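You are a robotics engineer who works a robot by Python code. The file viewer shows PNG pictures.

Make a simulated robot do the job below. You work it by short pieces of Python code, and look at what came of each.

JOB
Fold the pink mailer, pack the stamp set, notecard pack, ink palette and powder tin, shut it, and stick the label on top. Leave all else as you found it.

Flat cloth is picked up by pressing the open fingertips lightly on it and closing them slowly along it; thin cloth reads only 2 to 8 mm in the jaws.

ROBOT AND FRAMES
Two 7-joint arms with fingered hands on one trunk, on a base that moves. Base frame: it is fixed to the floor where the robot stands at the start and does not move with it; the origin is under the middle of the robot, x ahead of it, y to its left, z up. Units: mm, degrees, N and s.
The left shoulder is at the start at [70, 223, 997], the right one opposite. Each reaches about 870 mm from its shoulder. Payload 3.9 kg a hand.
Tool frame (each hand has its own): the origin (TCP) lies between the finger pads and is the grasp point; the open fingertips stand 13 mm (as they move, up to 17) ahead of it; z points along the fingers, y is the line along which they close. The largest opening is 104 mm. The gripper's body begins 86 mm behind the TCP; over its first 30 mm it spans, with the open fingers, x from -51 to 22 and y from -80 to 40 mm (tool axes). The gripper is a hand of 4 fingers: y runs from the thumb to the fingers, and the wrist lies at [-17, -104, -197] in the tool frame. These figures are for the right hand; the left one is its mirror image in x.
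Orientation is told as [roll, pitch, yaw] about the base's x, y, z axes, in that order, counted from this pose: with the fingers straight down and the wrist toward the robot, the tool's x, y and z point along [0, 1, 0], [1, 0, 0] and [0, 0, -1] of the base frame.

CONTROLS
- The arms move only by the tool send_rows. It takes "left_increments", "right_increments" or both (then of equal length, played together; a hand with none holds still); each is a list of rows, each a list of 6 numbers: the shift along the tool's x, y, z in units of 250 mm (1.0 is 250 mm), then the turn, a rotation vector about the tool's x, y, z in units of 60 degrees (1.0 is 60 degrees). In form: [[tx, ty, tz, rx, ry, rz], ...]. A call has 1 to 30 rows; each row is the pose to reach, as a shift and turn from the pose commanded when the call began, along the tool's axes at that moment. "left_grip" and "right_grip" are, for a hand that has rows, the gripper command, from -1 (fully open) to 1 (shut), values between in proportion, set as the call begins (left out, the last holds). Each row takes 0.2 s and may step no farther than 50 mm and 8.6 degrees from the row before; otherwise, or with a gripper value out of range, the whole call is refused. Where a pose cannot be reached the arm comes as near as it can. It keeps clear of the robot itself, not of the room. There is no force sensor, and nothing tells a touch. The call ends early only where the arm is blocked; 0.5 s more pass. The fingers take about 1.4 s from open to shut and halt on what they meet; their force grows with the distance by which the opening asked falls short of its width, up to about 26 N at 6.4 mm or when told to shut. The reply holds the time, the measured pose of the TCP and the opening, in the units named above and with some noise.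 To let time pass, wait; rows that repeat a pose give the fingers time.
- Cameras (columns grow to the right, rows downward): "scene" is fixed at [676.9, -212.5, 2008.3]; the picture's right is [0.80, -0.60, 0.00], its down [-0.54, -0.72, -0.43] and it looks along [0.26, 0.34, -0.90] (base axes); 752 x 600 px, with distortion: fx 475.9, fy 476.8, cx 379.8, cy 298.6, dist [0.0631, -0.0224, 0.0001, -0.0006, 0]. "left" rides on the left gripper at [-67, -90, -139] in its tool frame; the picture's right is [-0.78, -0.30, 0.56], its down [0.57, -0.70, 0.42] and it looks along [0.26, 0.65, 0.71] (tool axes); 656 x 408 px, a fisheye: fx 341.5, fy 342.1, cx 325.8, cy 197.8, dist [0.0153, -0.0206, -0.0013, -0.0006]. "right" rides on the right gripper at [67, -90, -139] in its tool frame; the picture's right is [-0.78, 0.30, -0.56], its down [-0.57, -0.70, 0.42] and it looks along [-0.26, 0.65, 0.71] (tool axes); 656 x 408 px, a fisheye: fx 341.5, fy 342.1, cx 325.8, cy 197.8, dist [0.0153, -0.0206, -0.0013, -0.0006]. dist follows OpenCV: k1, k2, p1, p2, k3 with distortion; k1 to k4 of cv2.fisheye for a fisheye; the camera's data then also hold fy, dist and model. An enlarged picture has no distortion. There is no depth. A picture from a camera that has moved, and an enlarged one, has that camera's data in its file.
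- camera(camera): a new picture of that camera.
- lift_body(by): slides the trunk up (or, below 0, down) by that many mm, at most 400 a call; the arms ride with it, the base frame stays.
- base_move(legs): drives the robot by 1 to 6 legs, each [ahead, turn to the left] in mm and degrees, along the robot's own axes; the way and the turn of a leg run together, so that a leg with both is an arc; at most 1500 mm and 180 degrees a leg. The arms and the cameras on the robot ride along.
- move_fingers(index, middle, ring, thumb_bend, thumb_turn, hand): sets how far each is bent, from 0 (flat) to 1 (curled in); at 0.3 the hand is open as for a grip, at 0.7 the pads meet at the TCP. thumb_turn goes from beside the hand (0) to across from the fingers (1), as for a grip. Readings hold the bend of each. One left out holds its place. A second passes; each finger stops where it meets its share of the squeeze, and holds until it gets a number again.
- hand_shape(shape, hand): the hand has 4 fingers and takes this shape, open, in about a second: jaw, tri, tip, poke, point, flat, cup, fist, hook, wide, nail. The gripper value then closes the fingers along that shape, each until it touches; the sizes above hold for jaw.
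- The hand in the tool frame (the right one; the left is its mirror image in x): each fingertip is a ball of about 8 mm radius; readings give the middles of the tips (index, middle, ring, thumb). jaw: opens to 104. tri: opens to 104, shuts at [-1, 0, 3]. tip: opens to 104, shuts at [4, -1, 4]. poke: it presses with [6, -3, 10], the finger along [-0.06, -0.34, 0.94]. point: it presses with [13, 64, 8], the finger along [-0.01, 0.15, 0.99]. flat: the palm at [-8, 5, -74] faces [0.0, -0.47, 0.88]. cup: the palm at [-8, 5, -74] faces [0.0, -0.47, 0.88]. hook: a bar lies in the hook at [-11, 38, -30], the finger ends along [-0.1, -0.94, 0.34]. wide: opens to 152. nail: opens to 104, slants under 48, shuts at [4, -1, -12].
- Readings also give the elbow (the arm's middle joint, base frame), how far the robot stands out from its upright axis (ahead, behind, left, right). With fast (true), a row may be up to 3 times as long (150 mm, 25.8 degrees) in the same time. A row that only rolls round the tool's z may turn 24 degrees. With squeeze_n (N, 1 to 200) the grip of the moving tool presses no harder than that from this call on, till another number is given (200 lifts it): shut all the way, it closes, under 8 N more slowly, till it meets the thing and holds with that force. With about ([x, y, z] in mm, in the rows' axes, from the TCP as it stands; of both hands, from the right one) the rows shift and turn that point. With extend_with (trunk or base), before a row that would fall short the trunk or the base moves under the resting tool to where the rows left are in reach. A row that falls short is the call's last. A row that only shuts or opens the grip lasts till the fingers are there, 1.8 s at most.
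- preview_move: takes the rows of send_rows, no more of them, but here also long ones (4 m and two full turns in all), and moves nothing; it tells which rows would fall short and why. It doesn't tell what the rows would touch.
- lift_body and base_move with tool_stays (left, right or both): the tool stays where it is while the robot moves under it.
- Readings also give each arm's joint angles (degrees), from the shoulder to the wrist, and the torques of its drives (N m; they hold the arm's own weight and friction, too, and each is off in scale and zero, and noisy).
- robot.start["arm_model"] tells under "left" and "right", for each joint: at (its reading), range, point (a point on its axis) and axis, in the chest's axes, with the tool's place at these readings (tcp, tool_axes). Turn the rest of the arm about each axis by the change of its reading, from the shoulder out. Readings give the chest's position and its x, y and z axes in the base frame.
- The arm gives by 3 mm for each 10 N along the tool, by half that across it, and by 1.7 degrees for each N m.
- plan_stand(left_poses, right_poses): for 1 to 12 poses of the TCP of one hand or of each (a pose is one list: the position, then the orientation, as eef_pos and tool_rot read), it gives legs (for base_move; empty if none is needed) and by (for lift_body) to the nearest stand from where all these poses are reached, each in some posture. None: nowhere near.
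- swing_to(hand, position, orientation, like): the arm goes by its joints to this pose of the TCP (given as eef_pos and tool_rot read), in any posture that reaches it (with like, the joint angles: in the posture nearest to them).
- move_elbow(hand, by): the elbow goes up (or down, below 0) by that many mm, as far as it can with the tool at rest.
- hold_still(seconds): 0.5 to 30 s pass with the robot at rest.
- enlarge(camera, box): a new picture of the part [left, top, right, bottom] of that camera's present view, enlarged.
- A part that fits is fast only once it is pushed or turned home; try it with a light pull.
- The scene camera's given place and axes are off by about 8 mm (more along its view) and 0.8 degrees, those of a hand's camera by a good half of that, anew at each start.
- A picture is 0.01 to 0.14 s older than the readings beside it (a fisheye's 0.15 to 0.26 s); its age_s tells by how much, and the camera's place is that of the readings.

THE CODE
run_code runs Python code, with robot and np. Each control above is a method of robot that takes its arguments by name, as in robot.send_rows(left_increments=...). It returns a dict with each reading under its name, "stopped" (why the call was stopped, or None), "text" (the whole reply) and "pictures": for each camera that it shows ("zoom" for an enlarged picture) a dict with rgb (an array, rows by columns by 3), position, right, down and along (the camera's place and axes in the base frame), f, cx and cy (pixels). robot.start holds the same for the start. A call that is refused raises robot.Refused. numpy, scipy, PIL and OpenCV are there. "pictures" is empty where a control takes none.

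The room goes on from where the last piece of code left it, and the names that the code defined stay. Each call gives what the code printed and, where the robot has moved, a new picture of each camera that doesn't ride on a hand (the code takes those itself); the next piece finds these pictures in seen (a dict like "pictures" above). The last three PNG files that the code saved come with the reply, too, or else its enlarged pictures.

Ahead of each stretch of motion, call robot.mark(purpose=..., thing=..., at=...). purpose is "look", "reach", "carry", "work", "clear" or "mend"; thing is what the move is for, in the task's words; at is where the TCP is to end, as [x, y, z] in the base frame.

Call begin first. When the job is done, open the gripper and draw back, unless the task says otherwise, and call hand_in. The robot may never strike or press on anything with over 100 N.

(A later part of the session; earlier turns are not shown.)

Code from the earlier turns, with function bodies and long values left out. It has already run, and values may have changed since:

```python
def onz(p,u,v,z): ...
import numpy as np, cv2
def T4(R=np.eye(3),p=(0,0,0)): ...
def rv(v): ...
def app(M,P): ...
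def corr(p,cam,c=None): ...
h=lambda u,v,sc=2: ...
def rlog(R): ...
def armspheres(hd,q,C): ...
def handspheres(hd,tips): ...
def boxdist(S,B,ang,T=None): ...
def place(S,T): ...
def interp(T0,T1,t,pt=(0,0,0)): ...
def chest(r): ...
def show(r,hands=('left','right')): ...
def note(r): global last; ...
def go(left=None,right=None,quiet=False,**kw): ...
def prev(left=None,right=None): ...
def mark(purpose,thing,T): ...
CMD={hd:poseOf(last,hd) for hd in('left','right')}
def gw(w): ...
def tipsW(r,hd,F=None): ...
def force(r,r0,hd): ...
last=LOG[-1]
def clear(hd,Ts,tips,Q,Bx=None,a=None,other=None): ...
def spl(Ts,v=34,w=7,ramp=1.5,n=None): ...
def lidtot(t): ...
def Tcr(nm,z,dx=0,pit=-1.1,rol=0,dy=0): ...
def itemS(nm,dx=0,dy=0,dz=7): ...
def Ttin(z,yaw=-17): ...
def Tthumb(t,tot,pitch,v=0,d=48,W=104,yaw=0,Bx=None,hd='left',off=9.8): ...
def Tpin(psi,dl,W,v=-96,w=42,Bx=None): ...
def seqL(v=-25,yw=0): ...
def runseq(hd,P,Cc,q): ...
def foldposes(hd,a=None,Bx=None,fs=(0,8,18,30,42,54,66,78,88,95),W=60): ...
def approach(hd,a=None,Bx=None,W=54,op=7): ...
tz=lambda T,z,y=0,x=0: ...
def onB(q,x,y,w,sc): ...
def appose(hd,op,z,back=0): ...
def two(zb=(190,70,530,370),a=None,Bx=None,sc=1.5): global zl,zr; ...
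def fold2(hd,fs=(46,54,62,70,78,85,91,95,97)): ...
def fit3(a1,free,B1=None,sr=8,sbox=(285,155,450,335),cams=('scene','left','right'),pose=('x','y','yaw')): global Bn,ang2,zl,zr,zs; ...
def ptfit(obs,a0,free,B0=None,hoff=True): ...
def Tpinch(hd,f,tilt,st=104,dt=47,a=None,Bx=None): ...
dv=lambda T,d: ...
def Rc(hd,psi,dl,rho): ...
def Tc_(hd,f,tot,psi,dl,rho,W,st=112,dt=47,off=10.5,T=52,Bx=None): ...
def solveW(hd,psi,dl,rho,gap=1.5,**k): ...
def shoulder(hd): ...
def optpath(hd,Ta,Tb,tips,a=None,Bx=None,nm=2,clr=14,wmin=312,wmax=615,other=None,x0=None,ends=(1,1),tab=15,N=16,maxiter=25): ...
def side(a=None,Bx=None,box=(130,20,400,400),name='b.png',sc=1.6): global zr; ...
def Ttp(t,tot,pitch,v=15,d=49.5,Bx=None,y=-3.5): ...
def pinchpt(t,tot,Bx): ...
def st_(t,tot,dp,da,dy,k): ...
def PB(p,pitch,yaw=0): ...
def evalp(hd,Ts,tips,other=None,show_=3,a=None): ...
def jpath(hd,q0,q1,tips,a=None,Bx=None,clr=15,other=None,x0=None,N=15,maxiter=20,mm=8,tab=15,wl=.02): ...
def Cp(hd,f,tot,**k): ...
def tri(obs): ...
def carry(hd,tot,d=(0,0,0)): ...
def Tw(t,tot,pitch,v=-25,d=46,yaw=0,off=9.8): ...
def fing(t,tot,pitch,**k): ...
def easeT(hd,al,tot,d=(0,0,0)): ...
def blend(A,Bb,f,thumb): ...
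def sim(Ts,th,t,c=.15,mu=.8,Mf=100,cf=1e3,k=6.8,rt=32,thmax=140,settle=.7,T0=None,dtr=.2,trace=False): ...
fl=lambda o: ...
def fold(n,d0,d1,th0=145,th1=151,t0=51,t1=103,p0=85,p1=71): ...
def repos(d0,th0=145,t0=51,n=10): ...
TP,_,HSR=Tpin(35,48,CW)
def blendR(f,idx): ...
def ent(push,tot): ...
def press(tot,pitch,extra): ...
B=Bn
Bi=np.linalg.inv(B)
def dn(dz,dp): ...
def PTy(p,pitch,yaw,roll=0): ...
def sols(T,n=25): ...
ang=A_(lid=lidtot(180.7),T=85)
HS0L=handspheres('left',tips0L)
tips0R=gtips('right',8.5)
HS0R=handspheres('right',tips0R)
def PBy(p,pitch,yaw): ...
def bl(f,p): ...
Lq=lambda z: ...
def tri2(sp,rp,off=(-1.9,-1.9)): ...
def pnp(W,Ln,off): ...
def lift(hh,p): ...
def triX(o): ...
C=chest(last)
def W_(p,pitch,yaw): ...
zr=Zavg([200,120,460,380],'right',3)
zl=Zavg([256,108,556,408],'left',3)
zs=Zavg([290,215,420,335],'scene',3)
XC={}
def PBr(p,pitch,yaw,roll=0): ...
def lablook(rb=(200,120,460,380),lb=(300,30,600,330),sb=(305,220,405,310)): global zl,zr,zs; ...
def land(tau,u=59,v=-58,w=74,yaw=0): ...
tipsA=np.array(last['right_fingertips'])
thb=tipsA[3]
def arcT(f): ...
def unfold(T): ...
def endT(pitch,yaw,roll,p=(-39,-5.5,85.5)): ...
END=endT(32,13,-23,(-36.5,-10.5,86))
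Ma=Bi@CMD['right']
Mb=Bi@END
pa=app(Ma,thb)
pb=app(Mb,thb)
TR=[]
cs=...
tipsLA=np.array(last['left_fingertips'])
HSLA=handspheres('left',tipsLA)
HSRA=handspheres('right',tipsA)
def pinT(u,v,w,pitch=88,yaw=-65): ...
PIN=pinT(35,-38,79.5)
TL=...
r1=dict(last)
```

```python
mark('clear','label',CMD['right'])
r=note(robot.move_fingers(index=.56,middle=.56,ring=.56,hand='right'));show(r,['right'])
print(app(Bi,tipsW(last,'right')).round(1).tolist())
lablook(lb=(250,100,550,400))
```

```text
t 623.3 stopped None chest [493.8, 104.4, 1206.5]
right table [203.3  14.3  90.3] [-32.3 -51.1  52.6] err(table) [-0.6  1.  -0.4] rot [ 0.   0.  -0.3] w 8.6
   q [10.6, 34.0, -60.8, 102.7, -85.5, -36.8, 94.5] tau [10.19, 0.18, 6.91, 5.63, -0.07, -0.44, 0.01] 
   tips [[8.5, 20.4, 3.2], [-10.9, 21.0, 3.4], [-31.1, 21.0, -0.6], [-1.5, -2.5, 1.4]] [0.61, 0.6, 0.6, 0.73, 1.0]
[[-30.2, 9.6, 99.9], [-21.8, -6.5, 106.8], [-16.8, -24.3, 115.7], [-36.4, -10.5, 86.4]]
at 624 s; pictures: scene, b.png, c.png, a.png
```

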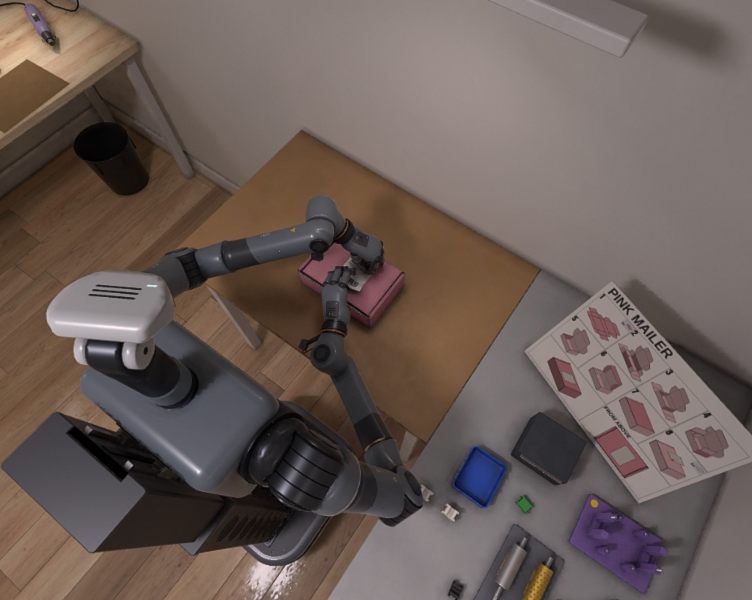

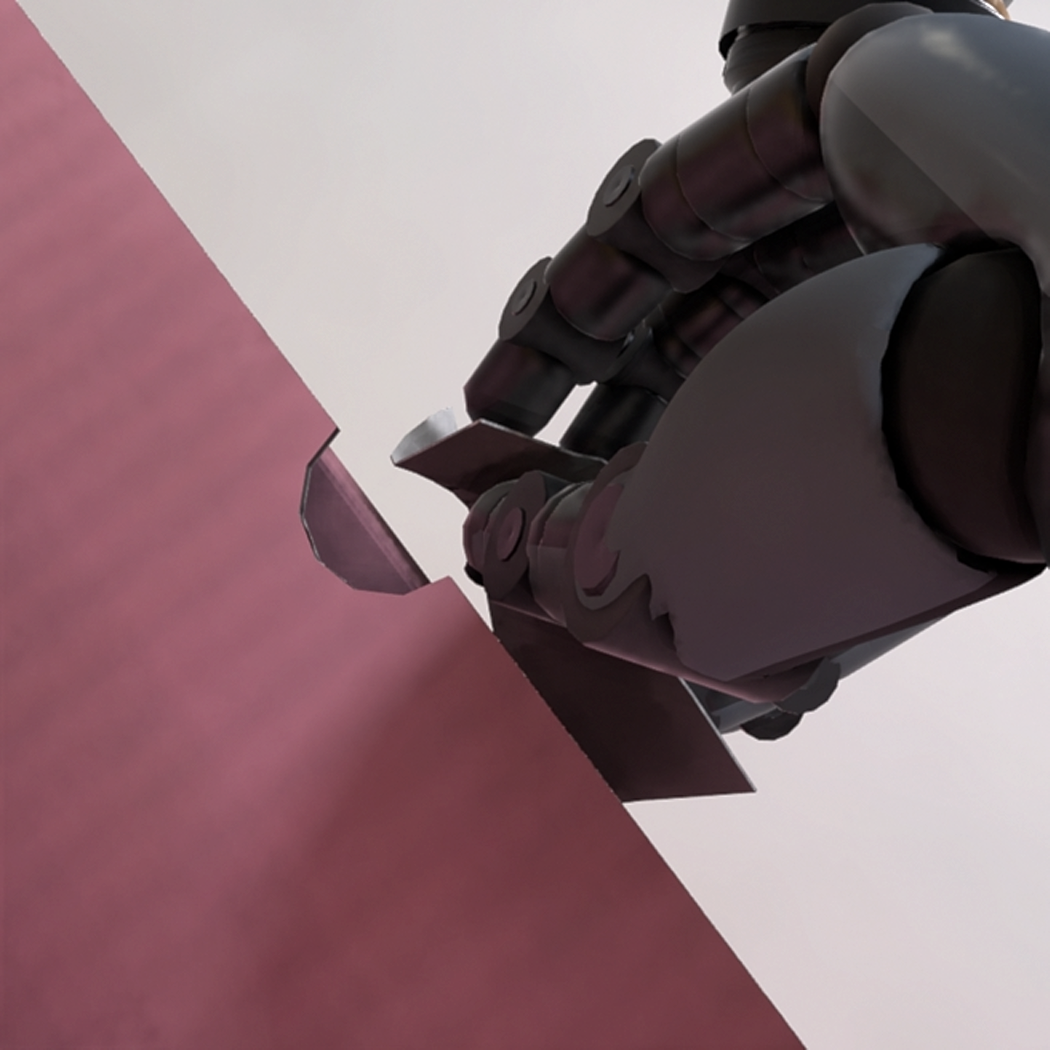

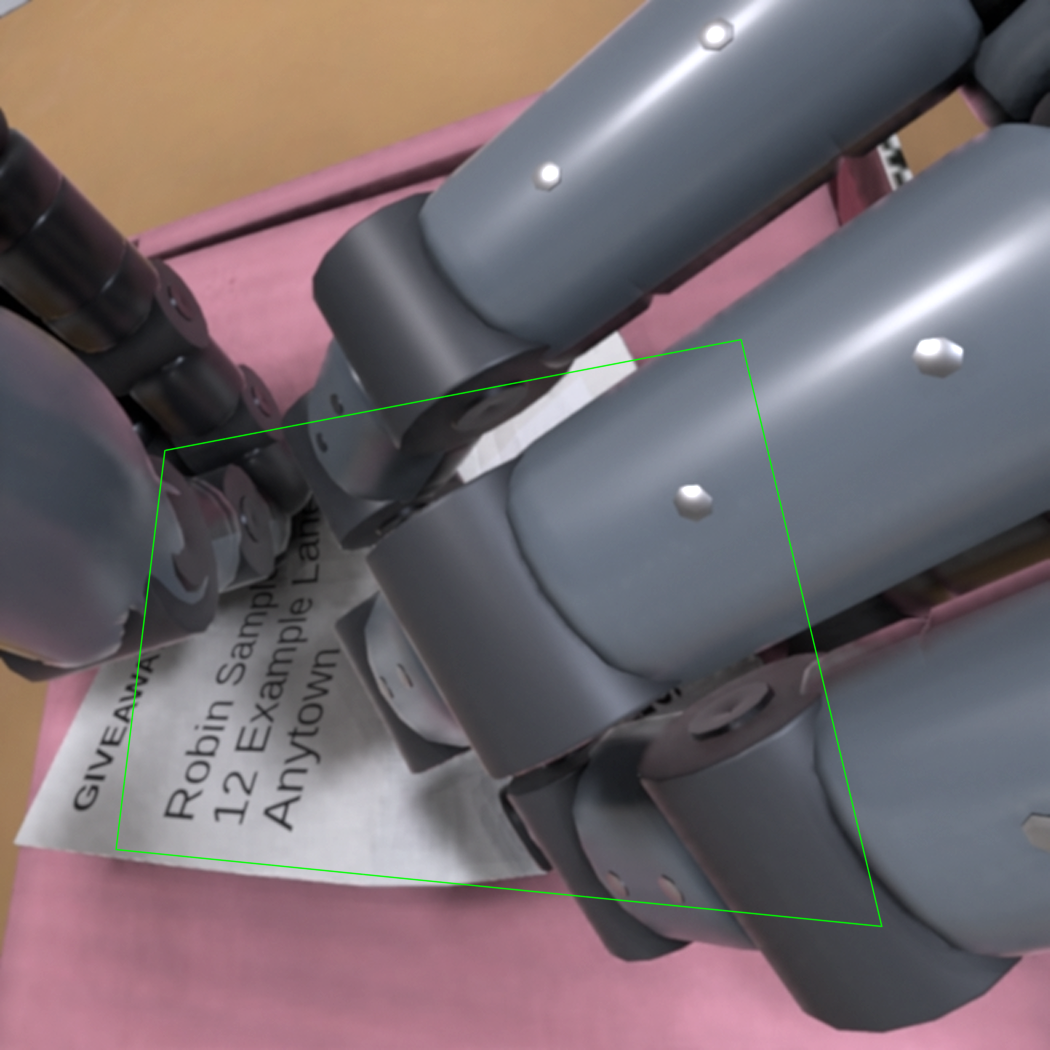

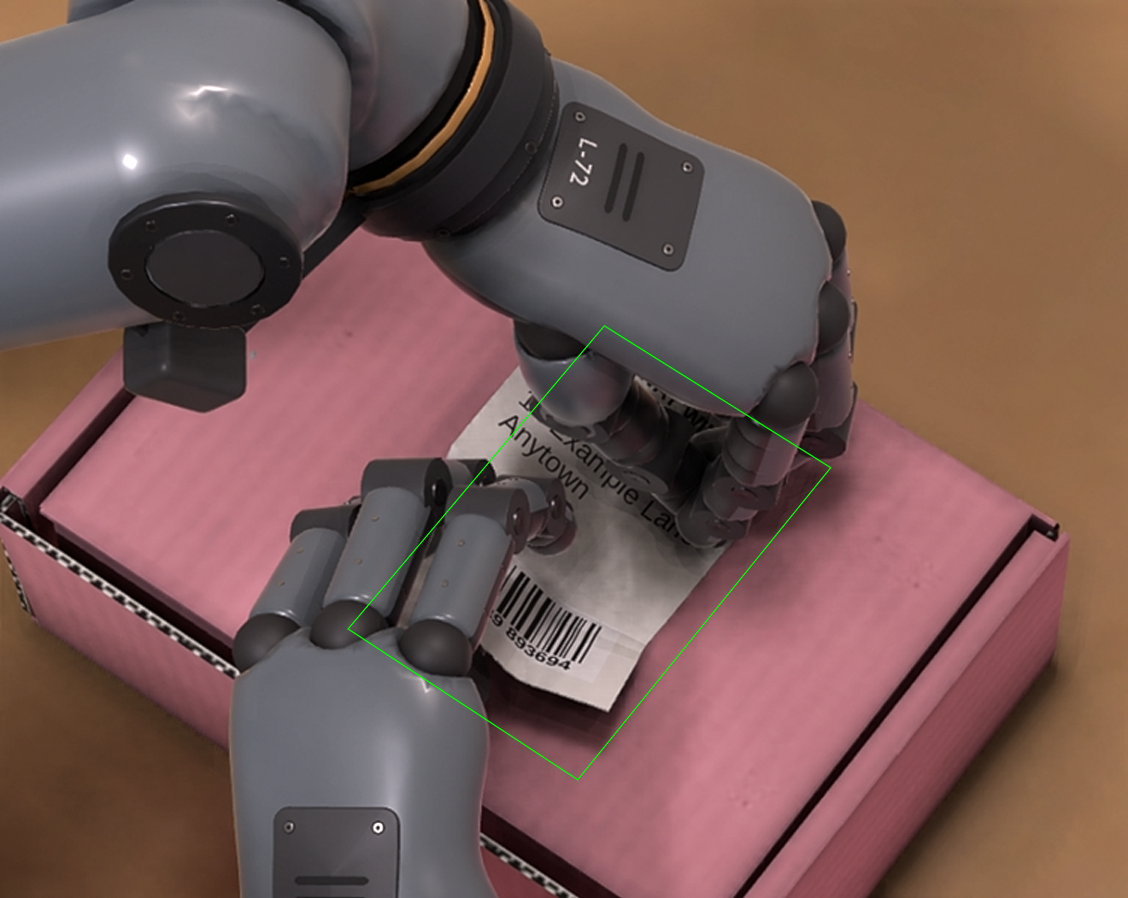

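```python
TR=[dv(CMD['right'],d) for d in ([-4,0,0],[-13,0,0],[-26,0,.5],[-40,-1,3],[-52,-3,8],[-58,-4,12])]
tipsB=np.array(last['right_fingertips'])
Q=evalp('right',TR,tipsB,other=place(HSLA,CMD['left']))
mark('clear','label',TR[-1])
r=go(right=TR)
lablook(rb=(220,150,420,350),lb=(250,100,550,400))
```

```text
right 6 [[10, 34, -61, 103, -86, -37, 95], [6, 36, -63, 108, -88, -40, 93]] [  4.  37. -64. 111. -88. -41.  91.] E 0.0 dq 2.0
right box 8 ('lid', 0, 3) table 25 clutter 85 other 23 jm 33
t 625.3 stopped None chest [493.9, 104.3, 1206.5]
right table [144.8   6.8 101.9] [-32.3 -51.1  52.4] err(table) [-1.1 -2.  -0.8] rot [ 0.1 -0.  -0.3] w 15.1
   q [3.6, 37.6, -63.2, 111.8, -87.6, -40.1, 90.4] tau [7.16, 0.8, 5.12, 5.92, -0.31, -0.28, 0.04] 
   tips [[8.6, 26.0, 3.0], [-10.7, 26.5, 3.7], [-32.5, 25.9, -0.6], [0.7, -3.4, 1.9]] [0.56, 0.56, 0.56, 0.75, 1.0]
at 625 s; pictures: scene, b.png, c.png, a.png
```

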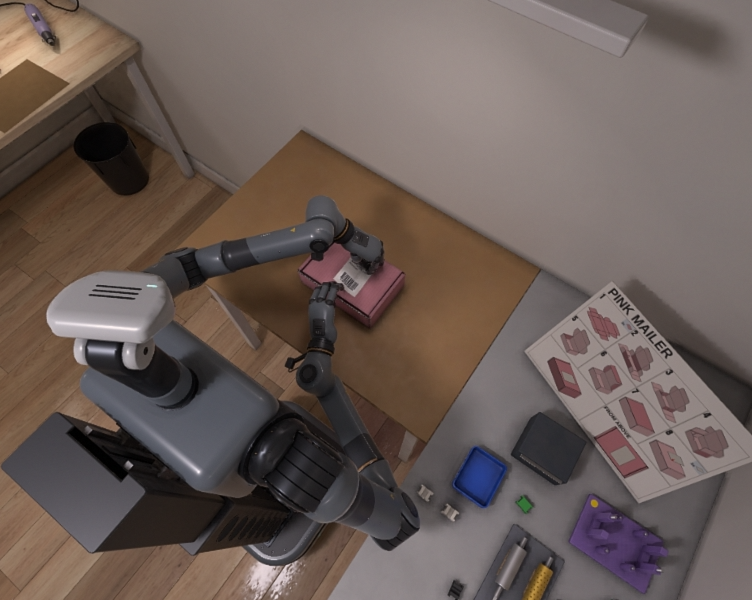

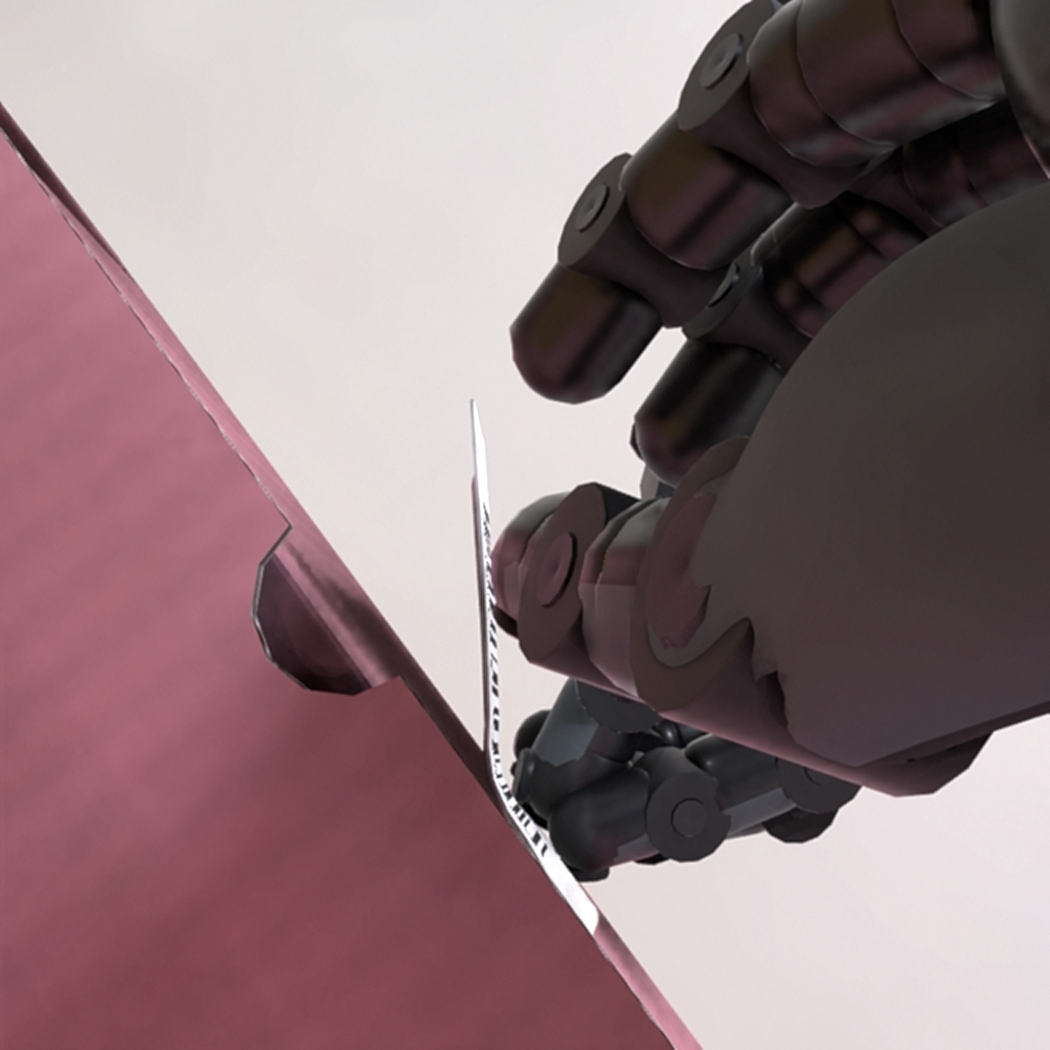

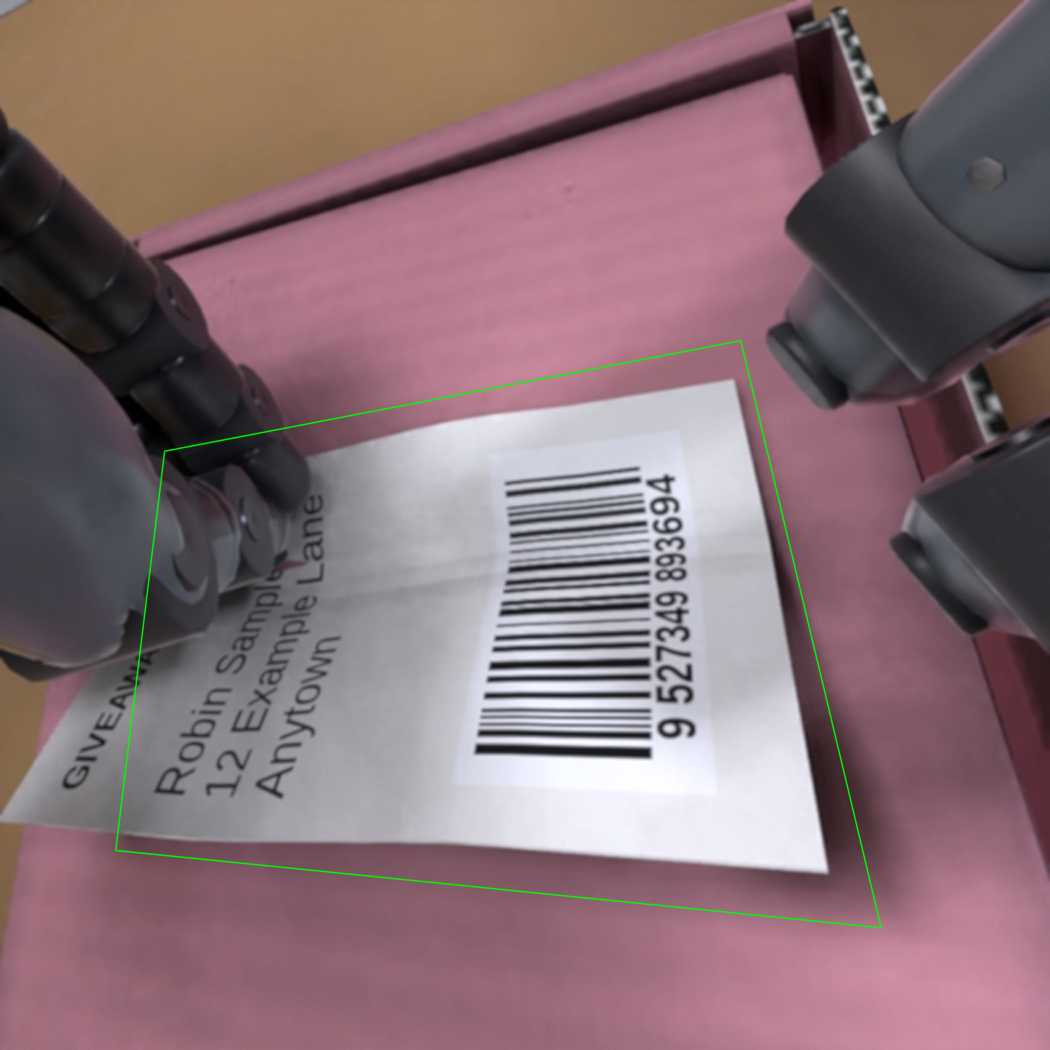

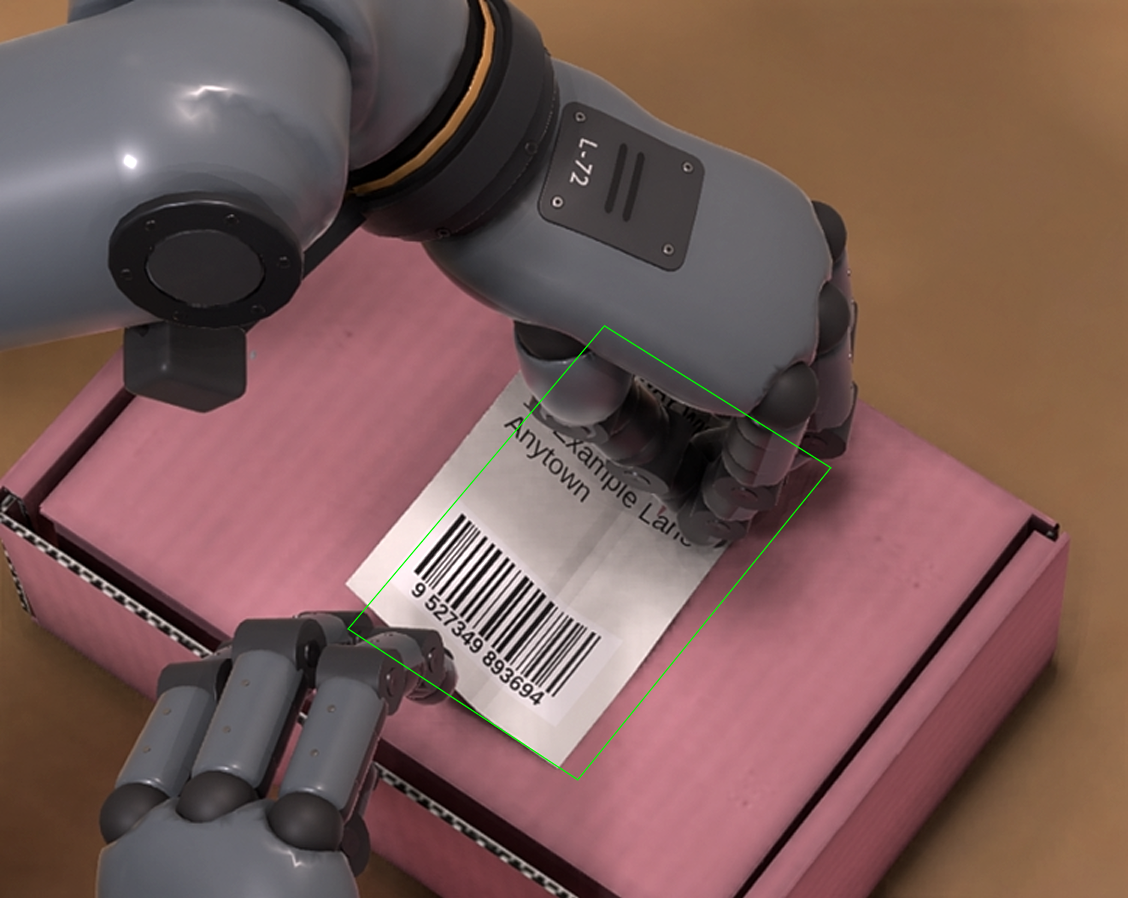

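```python
TL=[pinT(35,-38,83),pinT(35,-37,92),pinT(34,-32,103),pinT(33,-22,111),pinT(32,-14,113)]
mark('reach','label',TL[-1])
r=go(left=TL)
lablook(rb=(220,150,420,350),lb=(250,100,550,400))
```

```text
t 626.7 stopped None chest [494.3, 104.9, 1206.5]
left table [268.2  12.7 116.7] [ -0.2  -2.  -64.6] err(table) [-1.   1.5 -1.1] rot [ 0.  -0.2  0.1] w 0.1
   q [31.6, 32.9, -32.0, 108.4, 58.2, -74.0, -14.3] tau [14.26, 3.24, 6.86, 6.13, -0.42, 0.61, 0.1] 
   tips [[-6.8, 3.8, 3.3], [11.0, 2.6, 3.1], [29.9, 4.3, -0.4], [0.6, -3.2, 1.1]] [0.71, 0.71, 0.71, 0.73, 1.0]
at 627 s; pictures: scene, b.png, c.png, a.png
```

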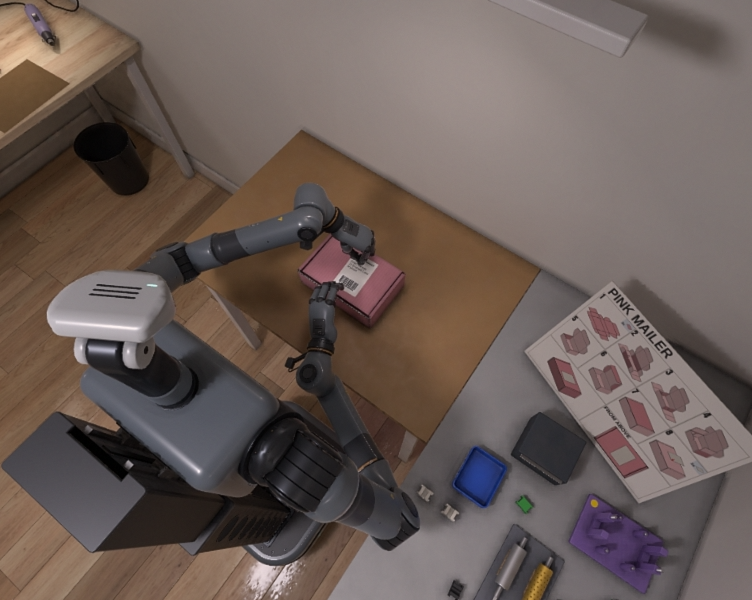

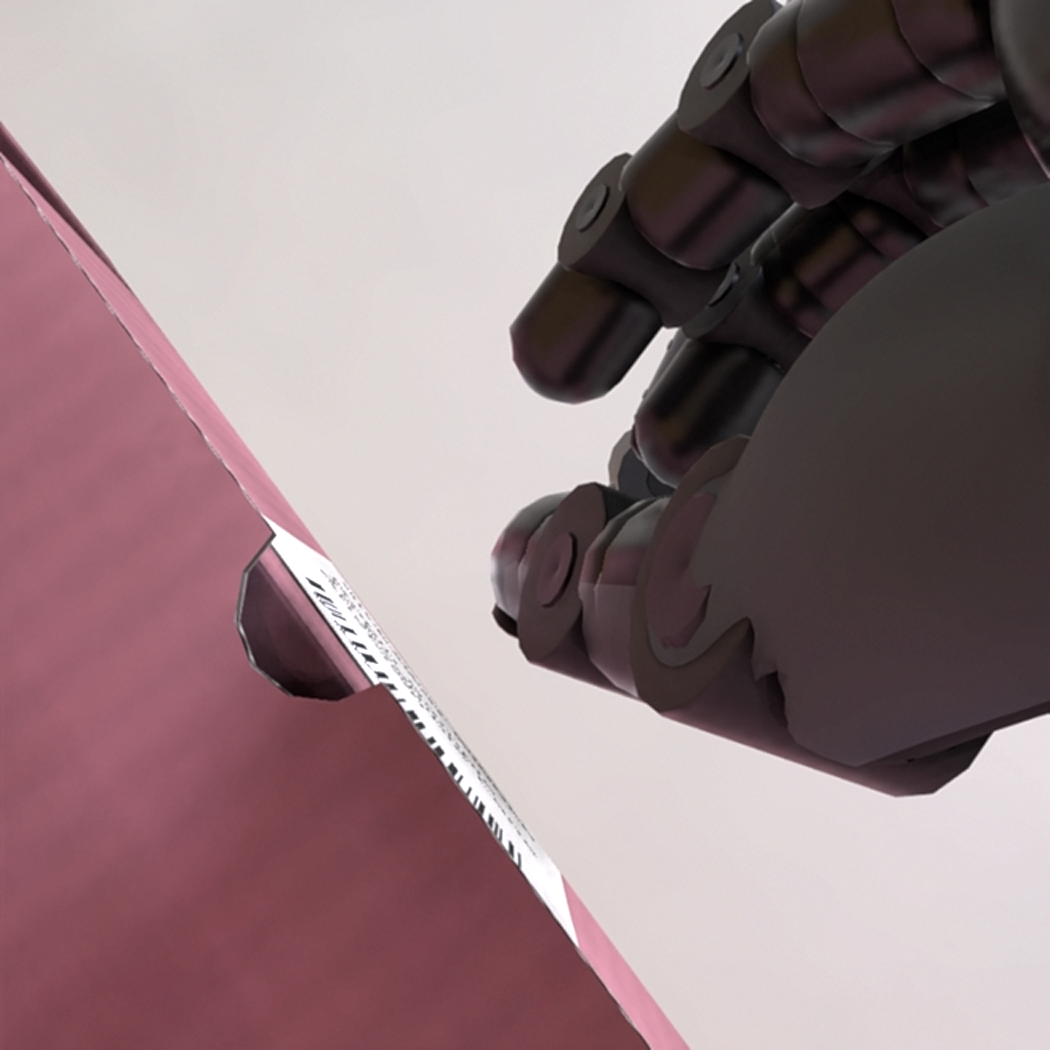

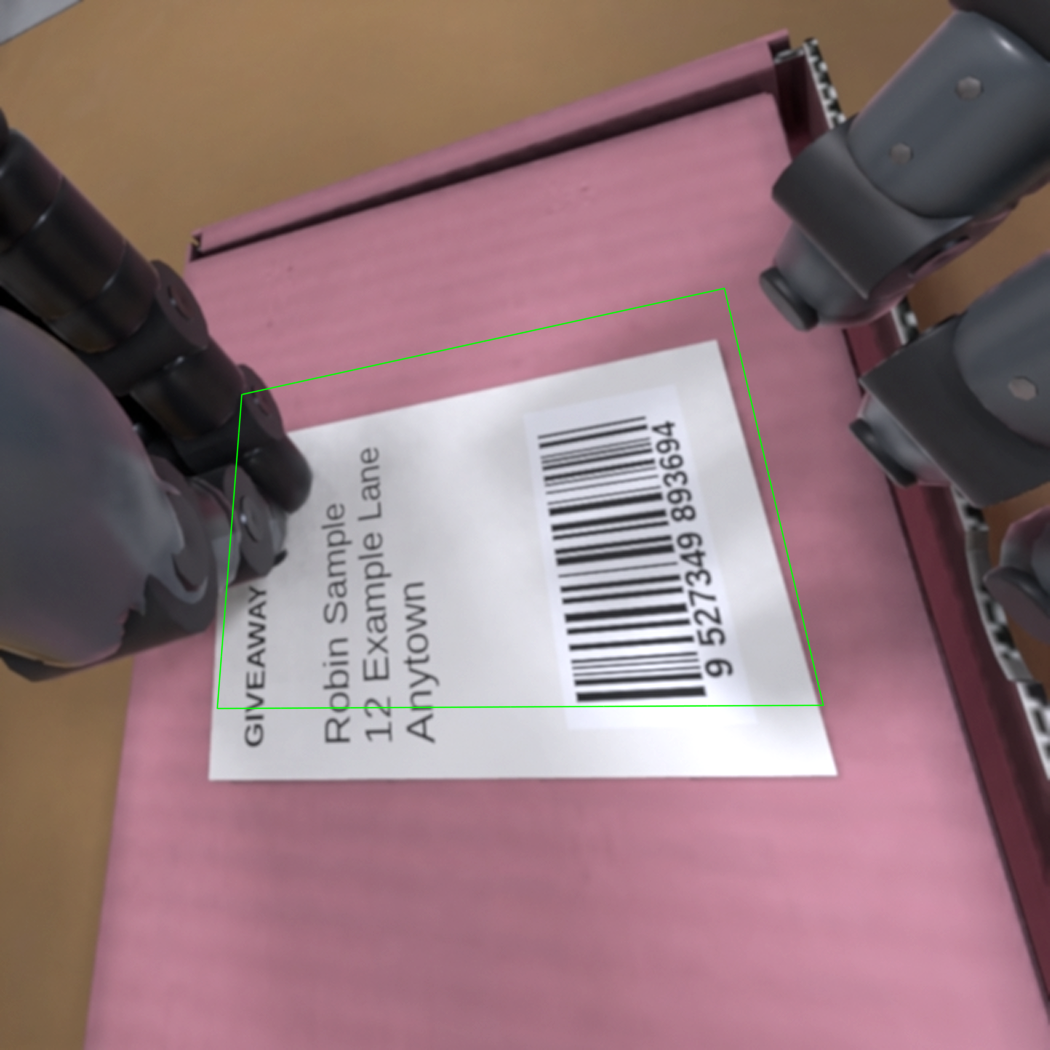

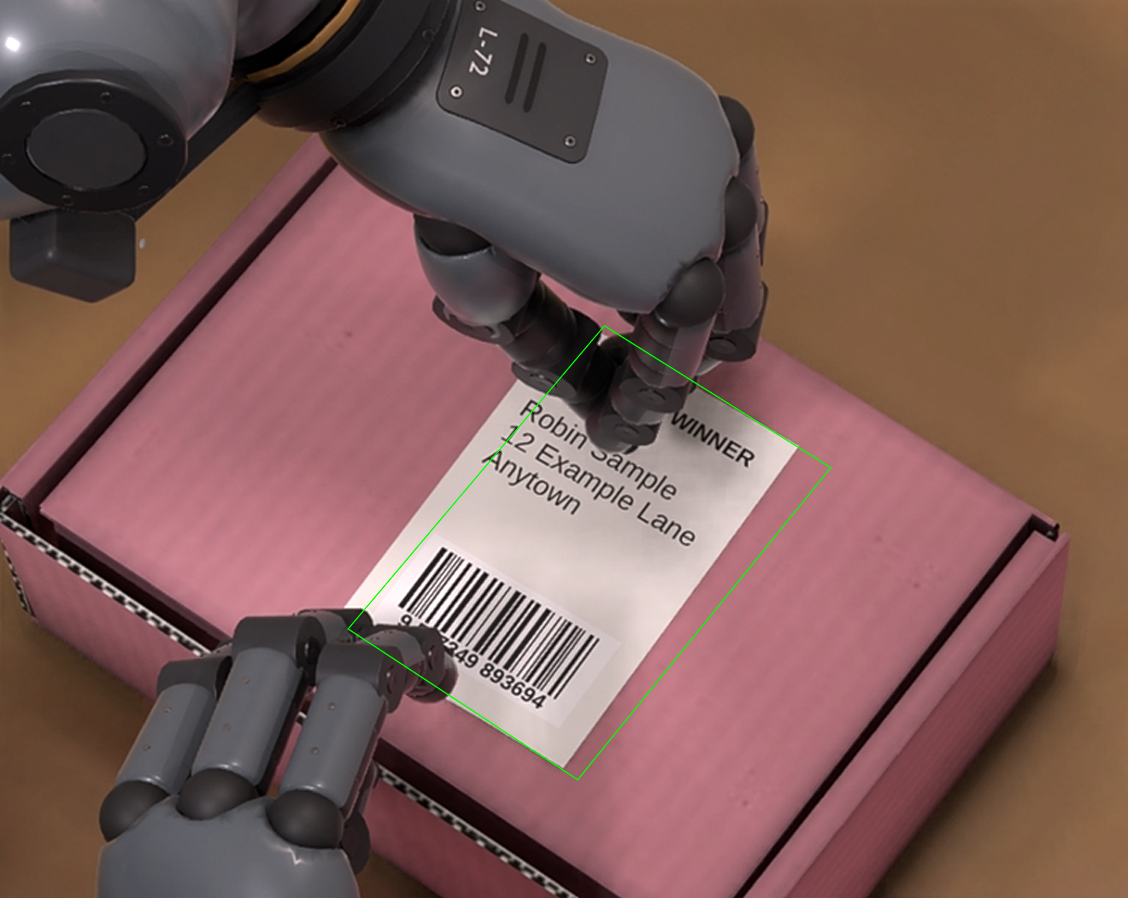

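```python
TL=[pinT(32,-8,109),pinT(32,1,99),pinT(32,6,89),pinT(32,7,83),pinT(32,7,79.5),pinT(32,7,78.5)]
r1=dict(last)
mark('work','label',TL[-1])
r=go(left=TL)
print(force(last,r1,'left').round(1),app(Bi,tipsW(last,'left')).round(1).tolist())
lablook(rb=(220,150,420,350),lb=(250,100,550,400))
```

```text
t 628.0 stopped None chest [494.2, 104.6, 1206.6]
left table [268.   33.3  87.6] [ -0.2  -2.  -64.6] err(table) [-1.   1.2  4.3] rot [ 0.  -0.2  0.1] w 0.1
   q [28.4, 34.2, -31.7, 106.8, 58.8, -70.9, -18.5] tau [11.48, 2.79, 5.08, 5.27, -0.37, 0.39, -0.01] 
   tips [[-6.8, 3.8, 3.3], [11.0, 2.6, 3.1], [29.9, 4.3, -0.4], [0.6, -3.2, 1.1]] [0.71, 0.72, 0.71, 0.73, 1.0]
[-0.9  1.3  5.2] [[23.1, 3.9, 82.8], [38.8, 12.5, 82.9], [56.6, 19.0, 86.3], [26.9, 13.4, 84.7]]
at 628 s; pictures: scene, b.png, c.png, a.png
```

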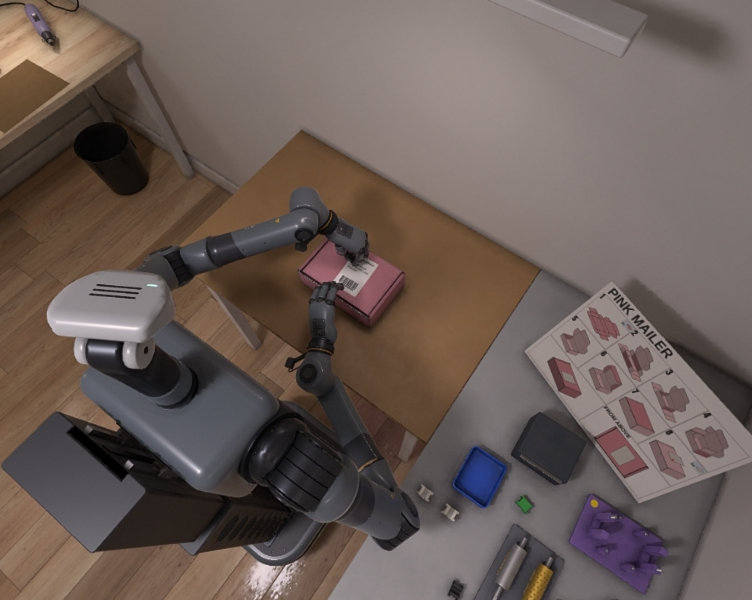

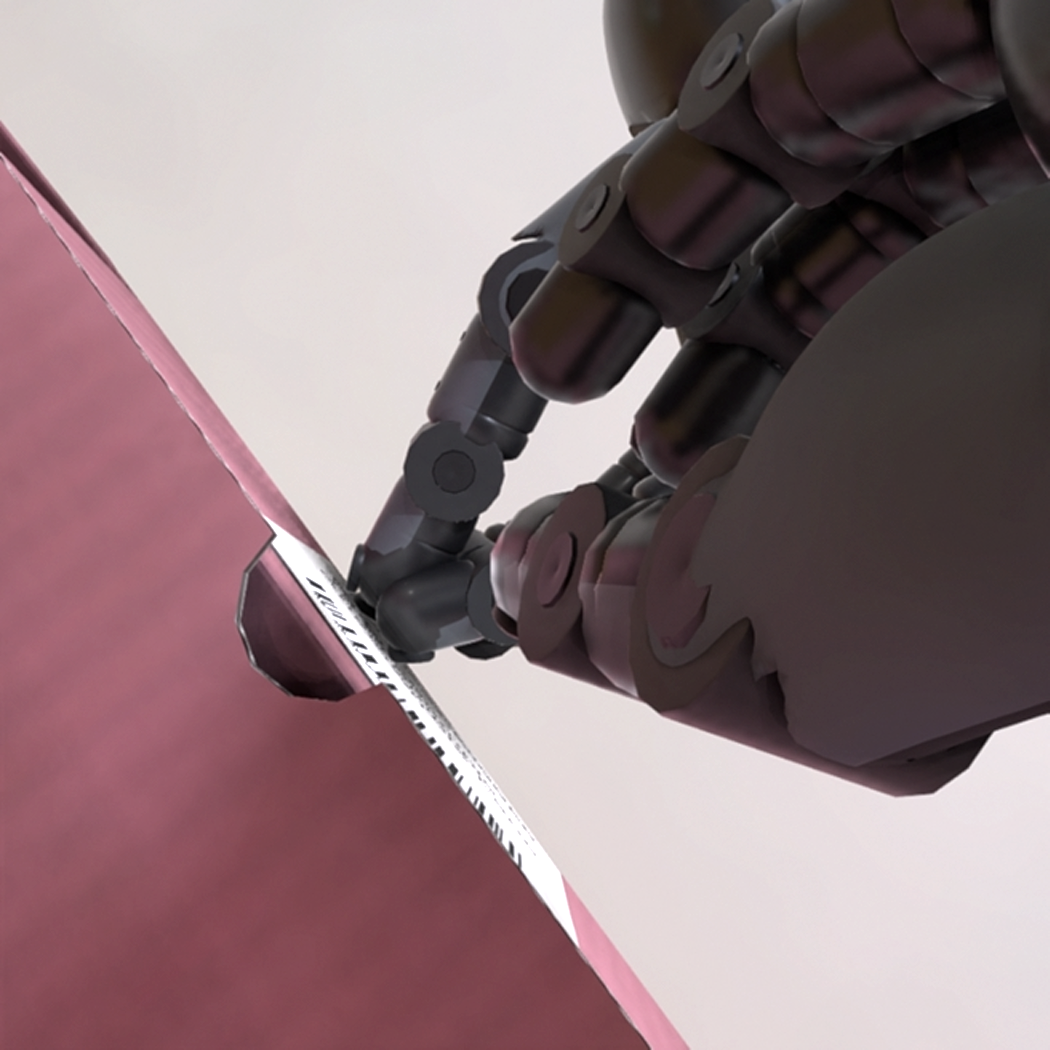

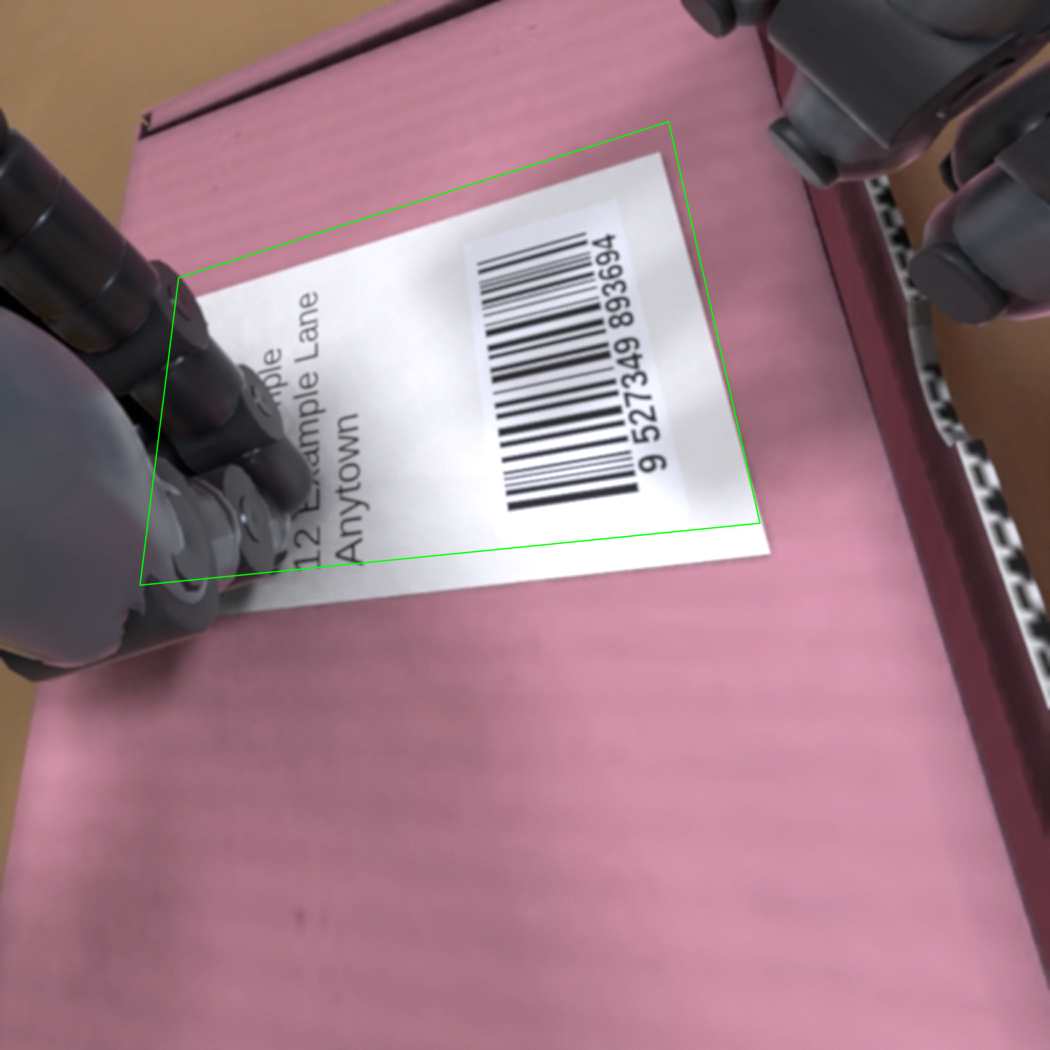

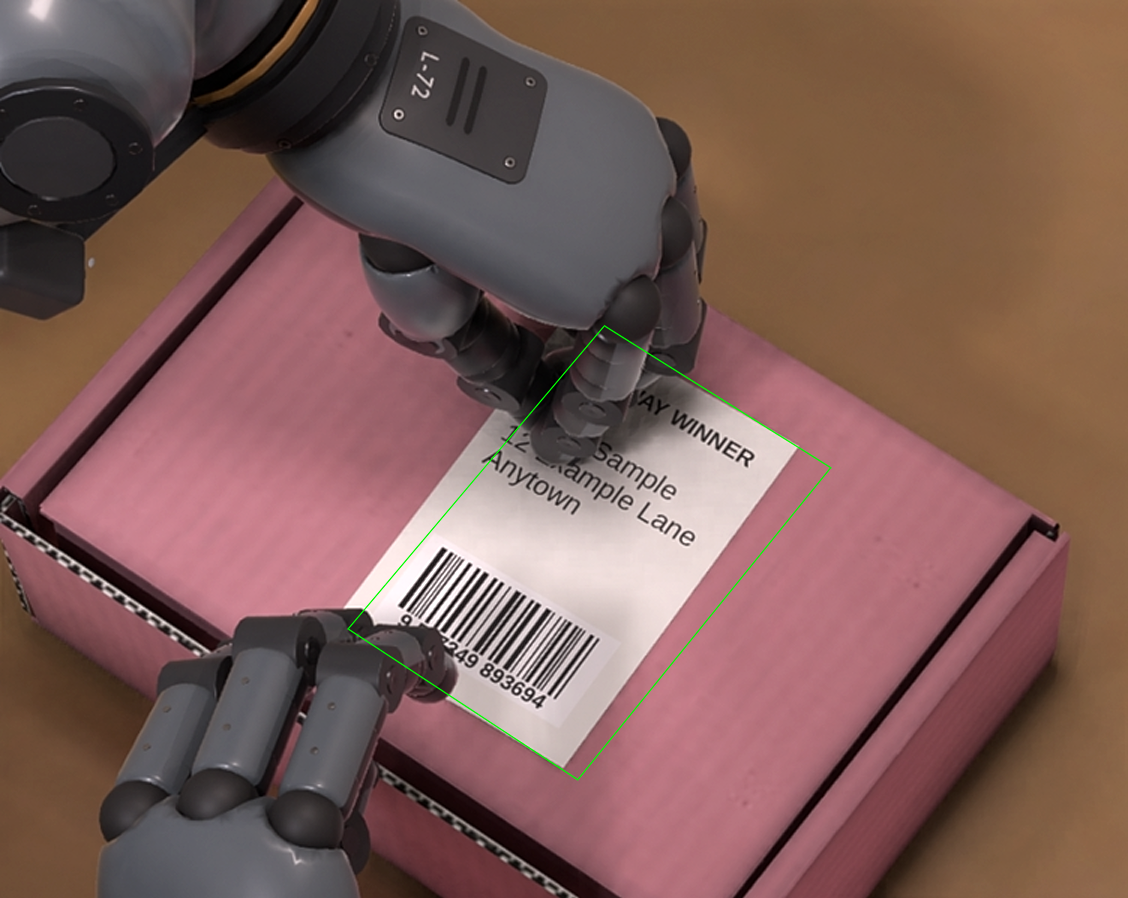

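```python
C=chest(last)
for nm,uv in [('far right',(797,447)),('near right',(565,768))]: print(nm,app(Bi,onz(corr(zs,'scene'),*h(*uv,1.5),app(B,[0,0,73])[2])).round(1))
for nm,uv in [('near right',(660,152)),('near left',(770,554))]: print(nm,app(Bi,onz(corr(zl,'left'),*h(*uv,1.6),app(B,[0,0,72.5])[2])).round(1))
STOP=PBr([-104,-6,50],43,8,-8)
for k in range(3):
    D=boxdist(place(HS0R,STOP),B,ang)['F'];STOP=dv(STOP,[D.min()-2.5,0,0])
print(app(Bi,STOP[:3,3]),np.sort(D)[:5].round(1),np.argsort(D)[:5],app(Bi,place(HS0R,STOP)[np.argsort(D)[:5],:3]).round().tolist())
Tm=interp(CMD['right'],STOP,.5);Tm=dv(Tm,[-14,0,0])
TR=spl([CMD['right'],Tm,dv(STOP,[-6,0,4]),STOP],v=10,w=3.5,ramp=2)
def strokeT(u,v,w,yaw=-12): return pinT(u,v,w,88,yaw)
Sa=strokeT(50,7,88)
TL=spl([CMD['left'],pinT(33,7,90),interp(pinT(41,7,100),strokeT(41,7,100),.5),Sa],v=10,w=7,ramp=1.5)+[strokeT(50,7,83),strokeT(50,7,79)]
n=max(len(TL),len(TR));TR=TR+[TR[-1]]*(n-len(TR));TL=TL+[TL[-1]]*(n-len(TL))
QR=evalp('right',TR,tips0R)
RS=[np.vstack([place(HS0R,T),armspheres('right',q,C)]) for T,q in zip(TR,QR)]
ST=[strokeT(u,7,77.5) for u in (30,0,-25,-48)]+[strokeT(-30,-10,95),strokeT(20,-25,95)]+[strokeT(u,-31,77.5) for u in (50,20,-15,-48)]
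evalp('left',TL+ST,tipsLA,other=RS+[RS[-1]]*len(ST))
print(app(Bi@ST[0],tipsLA).round().tolist())
prev(left=TL,right=TR)
```

```text
far right [ 59.1 -46.9  73. ]
near right [-54.1 -53.3  73. ]
near right [-52.5 -52.4  72.5]
near left [-55.3  22.2  72.5]
[-110.4   -6.    50. ] [2.5 5.6 5.6 5.9 7.6] [16 17 24 23  2] [[-95.0, -11.0, 75.0], [-97.0, -13.0, 65.0], [-97.0, -32.0, 69.0], [-97.0, -32.0, 79.0], [-98.0, -33.0, 59.0]]
right 13 [[3, 37, -63, 112, -87, -41, 90], [-1, 33, -65, 111, -87, -45, 90], [-4, 27, -64, 108, -83, -50, 89], [-4, 25, -64, 105, -82, -51, 90], [-4, 25, -64, 105, -82, -51, 90]] [ -4.  25. -64. 105. -82. -51.  90.] E 0.0 dq 2.0
right box 2 ('F', 9, 16) table 36 clutter 92 other 999 jm 32
left 23 [[29, 34, -32, 106, 58, -71, -18], [27, 33, -32, 110, 48, -71, -3], [25, 29, -34, 112, 29, -74, 18], [24, 23, -38, 109, 12, -79, 36], [23, 23, -38, 108, 10, -78, 39], [13, 25, -42, 122, 3, -82, 42], [23, 20, -42, 112, 6, -84, 41], [18, 20, -45, 116, 1, -83, 44]] [ 14.  22. -48. 122.  -2. -85.  45.] E 0.0 dq 10.0
left box -3 ('lid', 19, 0) table 71 clutter 417 other 18 jm 18
[[29.0, -2.0, 77.0], [31.0, 16.0, 78.0], [37.0, 34.0, 81.0], [23.0, 7.0, 79.0]]
every row is in reach
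at 628 s; pictures: scene
```

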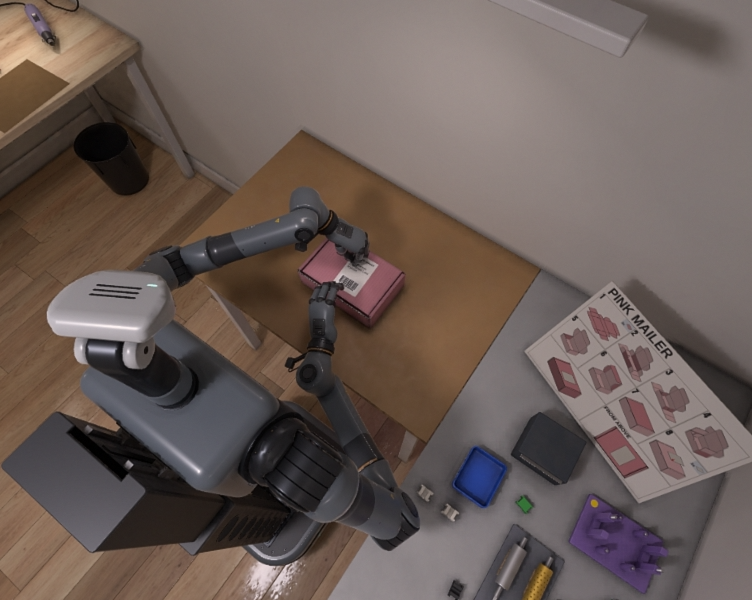

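```python
STOP=PBr([-108,-15,39],43,8,-8)
for k in range(3):
    D=boxdist(place(HS0R,STOP),B,ang)['F'];STOP=dv(STOP,[D.min()-2,0,0])
print(app(Bi,STOP[:3,3]),np.sort(D)[:4].round(1),app(Bi,place(HS0R,STOP)[np.argsort(D)[:4],:3]).round().tolist())
Tm=dv(interp(CMD['right'],STOP,.45),[-17,0,0])
TR=spl([CMD['right'],Tm,dv(STOP,[-6,0,4]),STOP],v=10,w=3.5,ramp=2)
TL=spl([CMD['left'],pinT(33,7,90),interp(pinT(41,7,100),strokeT(41,7,100),.5),strokeT(50,8,89)],v=10,w=7,ramp=1.5)+[strokeT(50,8,83),strokeT(50,8,78.5)]
n=max(len(TL),len(TR));TR=TR+[TR[-1]]*(n-len(TR));TL=TL+[TL[-1]]*(n-len(TL))
QR=evalp('right',TR,tips0R)
RS=[np.vstack([place(HS0R,T),armspheres('right',q,C)]) for T,q in zip(TR,QR)]
o=clear('right',TR,tips0R,QR)
evalp('left',TL+ST,tipsLA,other=RS+[RS[-1]]*len(ST))
print([round(boxdist(place(HSR,T),B,ang)['F'].min()) for T in TR[:7]])
assert o[1]>18 and o[0]>1
mark('reach','label',TL[-1])
r1=dict(last)
r=go(left=TL,right=TR,right_grip=gw(2),squeeze_n=200)
print(force(last,r1,'left').round(1),app(Bi,tipsW(last,'left')).round(1).tolist())
lablook(rb=(200,100,460,360),lb=(220,100,520,400))
```

```text
[-109.9  -15.    39. ] [2.  3.8 5.6 5.7] [[-94.0, -20.0, 64.0], [-96.0, -41.0, 68.0], [-98.0, -19.0, 77.0], [-97.0, -22.0, 54.0]]
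right 13 [[3, 37, -63, 112, -87, -41, 90], [0, 35, -65, 111, -88, -44, 91], [-4, 30, -65, 108, -85, -49, 91], [-4, 26, -64, 105, -83, -50, 93], [-4, 26, -64, 104, -83, -50, 93]] [ -4.  26. -64. 104. -83. -50.  93.] E 0.0 dq 2.0
right box 2 ('F', 10, 16) table 25 clutter 92 other 999 jm 32
right box 2 ('F', 10, 16) table 25 clutter 92 other 999 jm 32
left 23 [[29, 34, -32, 106, 58, -71, -18], [27, 33, -32, 110, 48, -71, -3], [25, 29, -34, 112, 29, -74, 18], [24, 24, -37, 110, 12, -79, 36], [23, 23, -38, 108, 10, -78, 38], [13, 25, -42, 122, 3, -82, 42], [23, 20, -42, 112, 6, -84, 42], [18, 20, -45, 116, 1, -83, 44]] [ 14.  22. -48. 122.  -2. -85.  45.] E 0.0 dq 10.0
left box -3 ('lid', 19, 0) table 71 clutter 417 other 21 jm 18
[20, 26, 35, 31, 25, 17, 10]
t 631.0 stopped None chest [493.7, 104.4, 1206.9]
left table [286.9  29.3  88.2] [ -0.1  -2.1 -11.5] err(table) [ 0.2 -0.6  4.9] rot [-0.1 -0.1 -0. ] w 0.1
   q [23.4, 22.5, -38.0, 108.4, 9.6, -78.5, 38.3] tau [9.99, 0.48, 4.11, 5.98, -0.6, 0.3, 0.05] 
   tips [[-6.8, 3.8, 3.3], [11.0, 2.6, 3.1], [29.9, 4.3, -0.4], [0.6, -3.2, 1.1]] [0.71, 0.71, 0.71, 0.73, 1.0]
right table [129.2   8.1  40.5] [ -8.2 -46.6  19.8] err(table) [-1.5  1.1 -0.2] rot [-0.2  0.1  0.2] w 0.0
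   q [-3.7, 26.5, -64.4, 104.0, -83.5, -50.8, 94.2] tau [4.63, -1.5, 2.63, 5.91, -0.78, -0.19, 0.05] 
   tips [[7.3, 6.0, 4.4], [-11.8, 5.0, 3.6], [-30.0, 4.1, 0.0], [-1.0, -0.3, 1.1]] [0.7, 0.71, 0.71, 0.7, 1.0]
[ 2.2  0.3 -1.3] [[48.9, -1.4, 83.4], [51.4, 16.3, 83.5], [56.9, 34.4, 87.0], [43.5, 7.3, 85.3]]
at 631 s; pictures: scene, b.png, c.png, a.png
```

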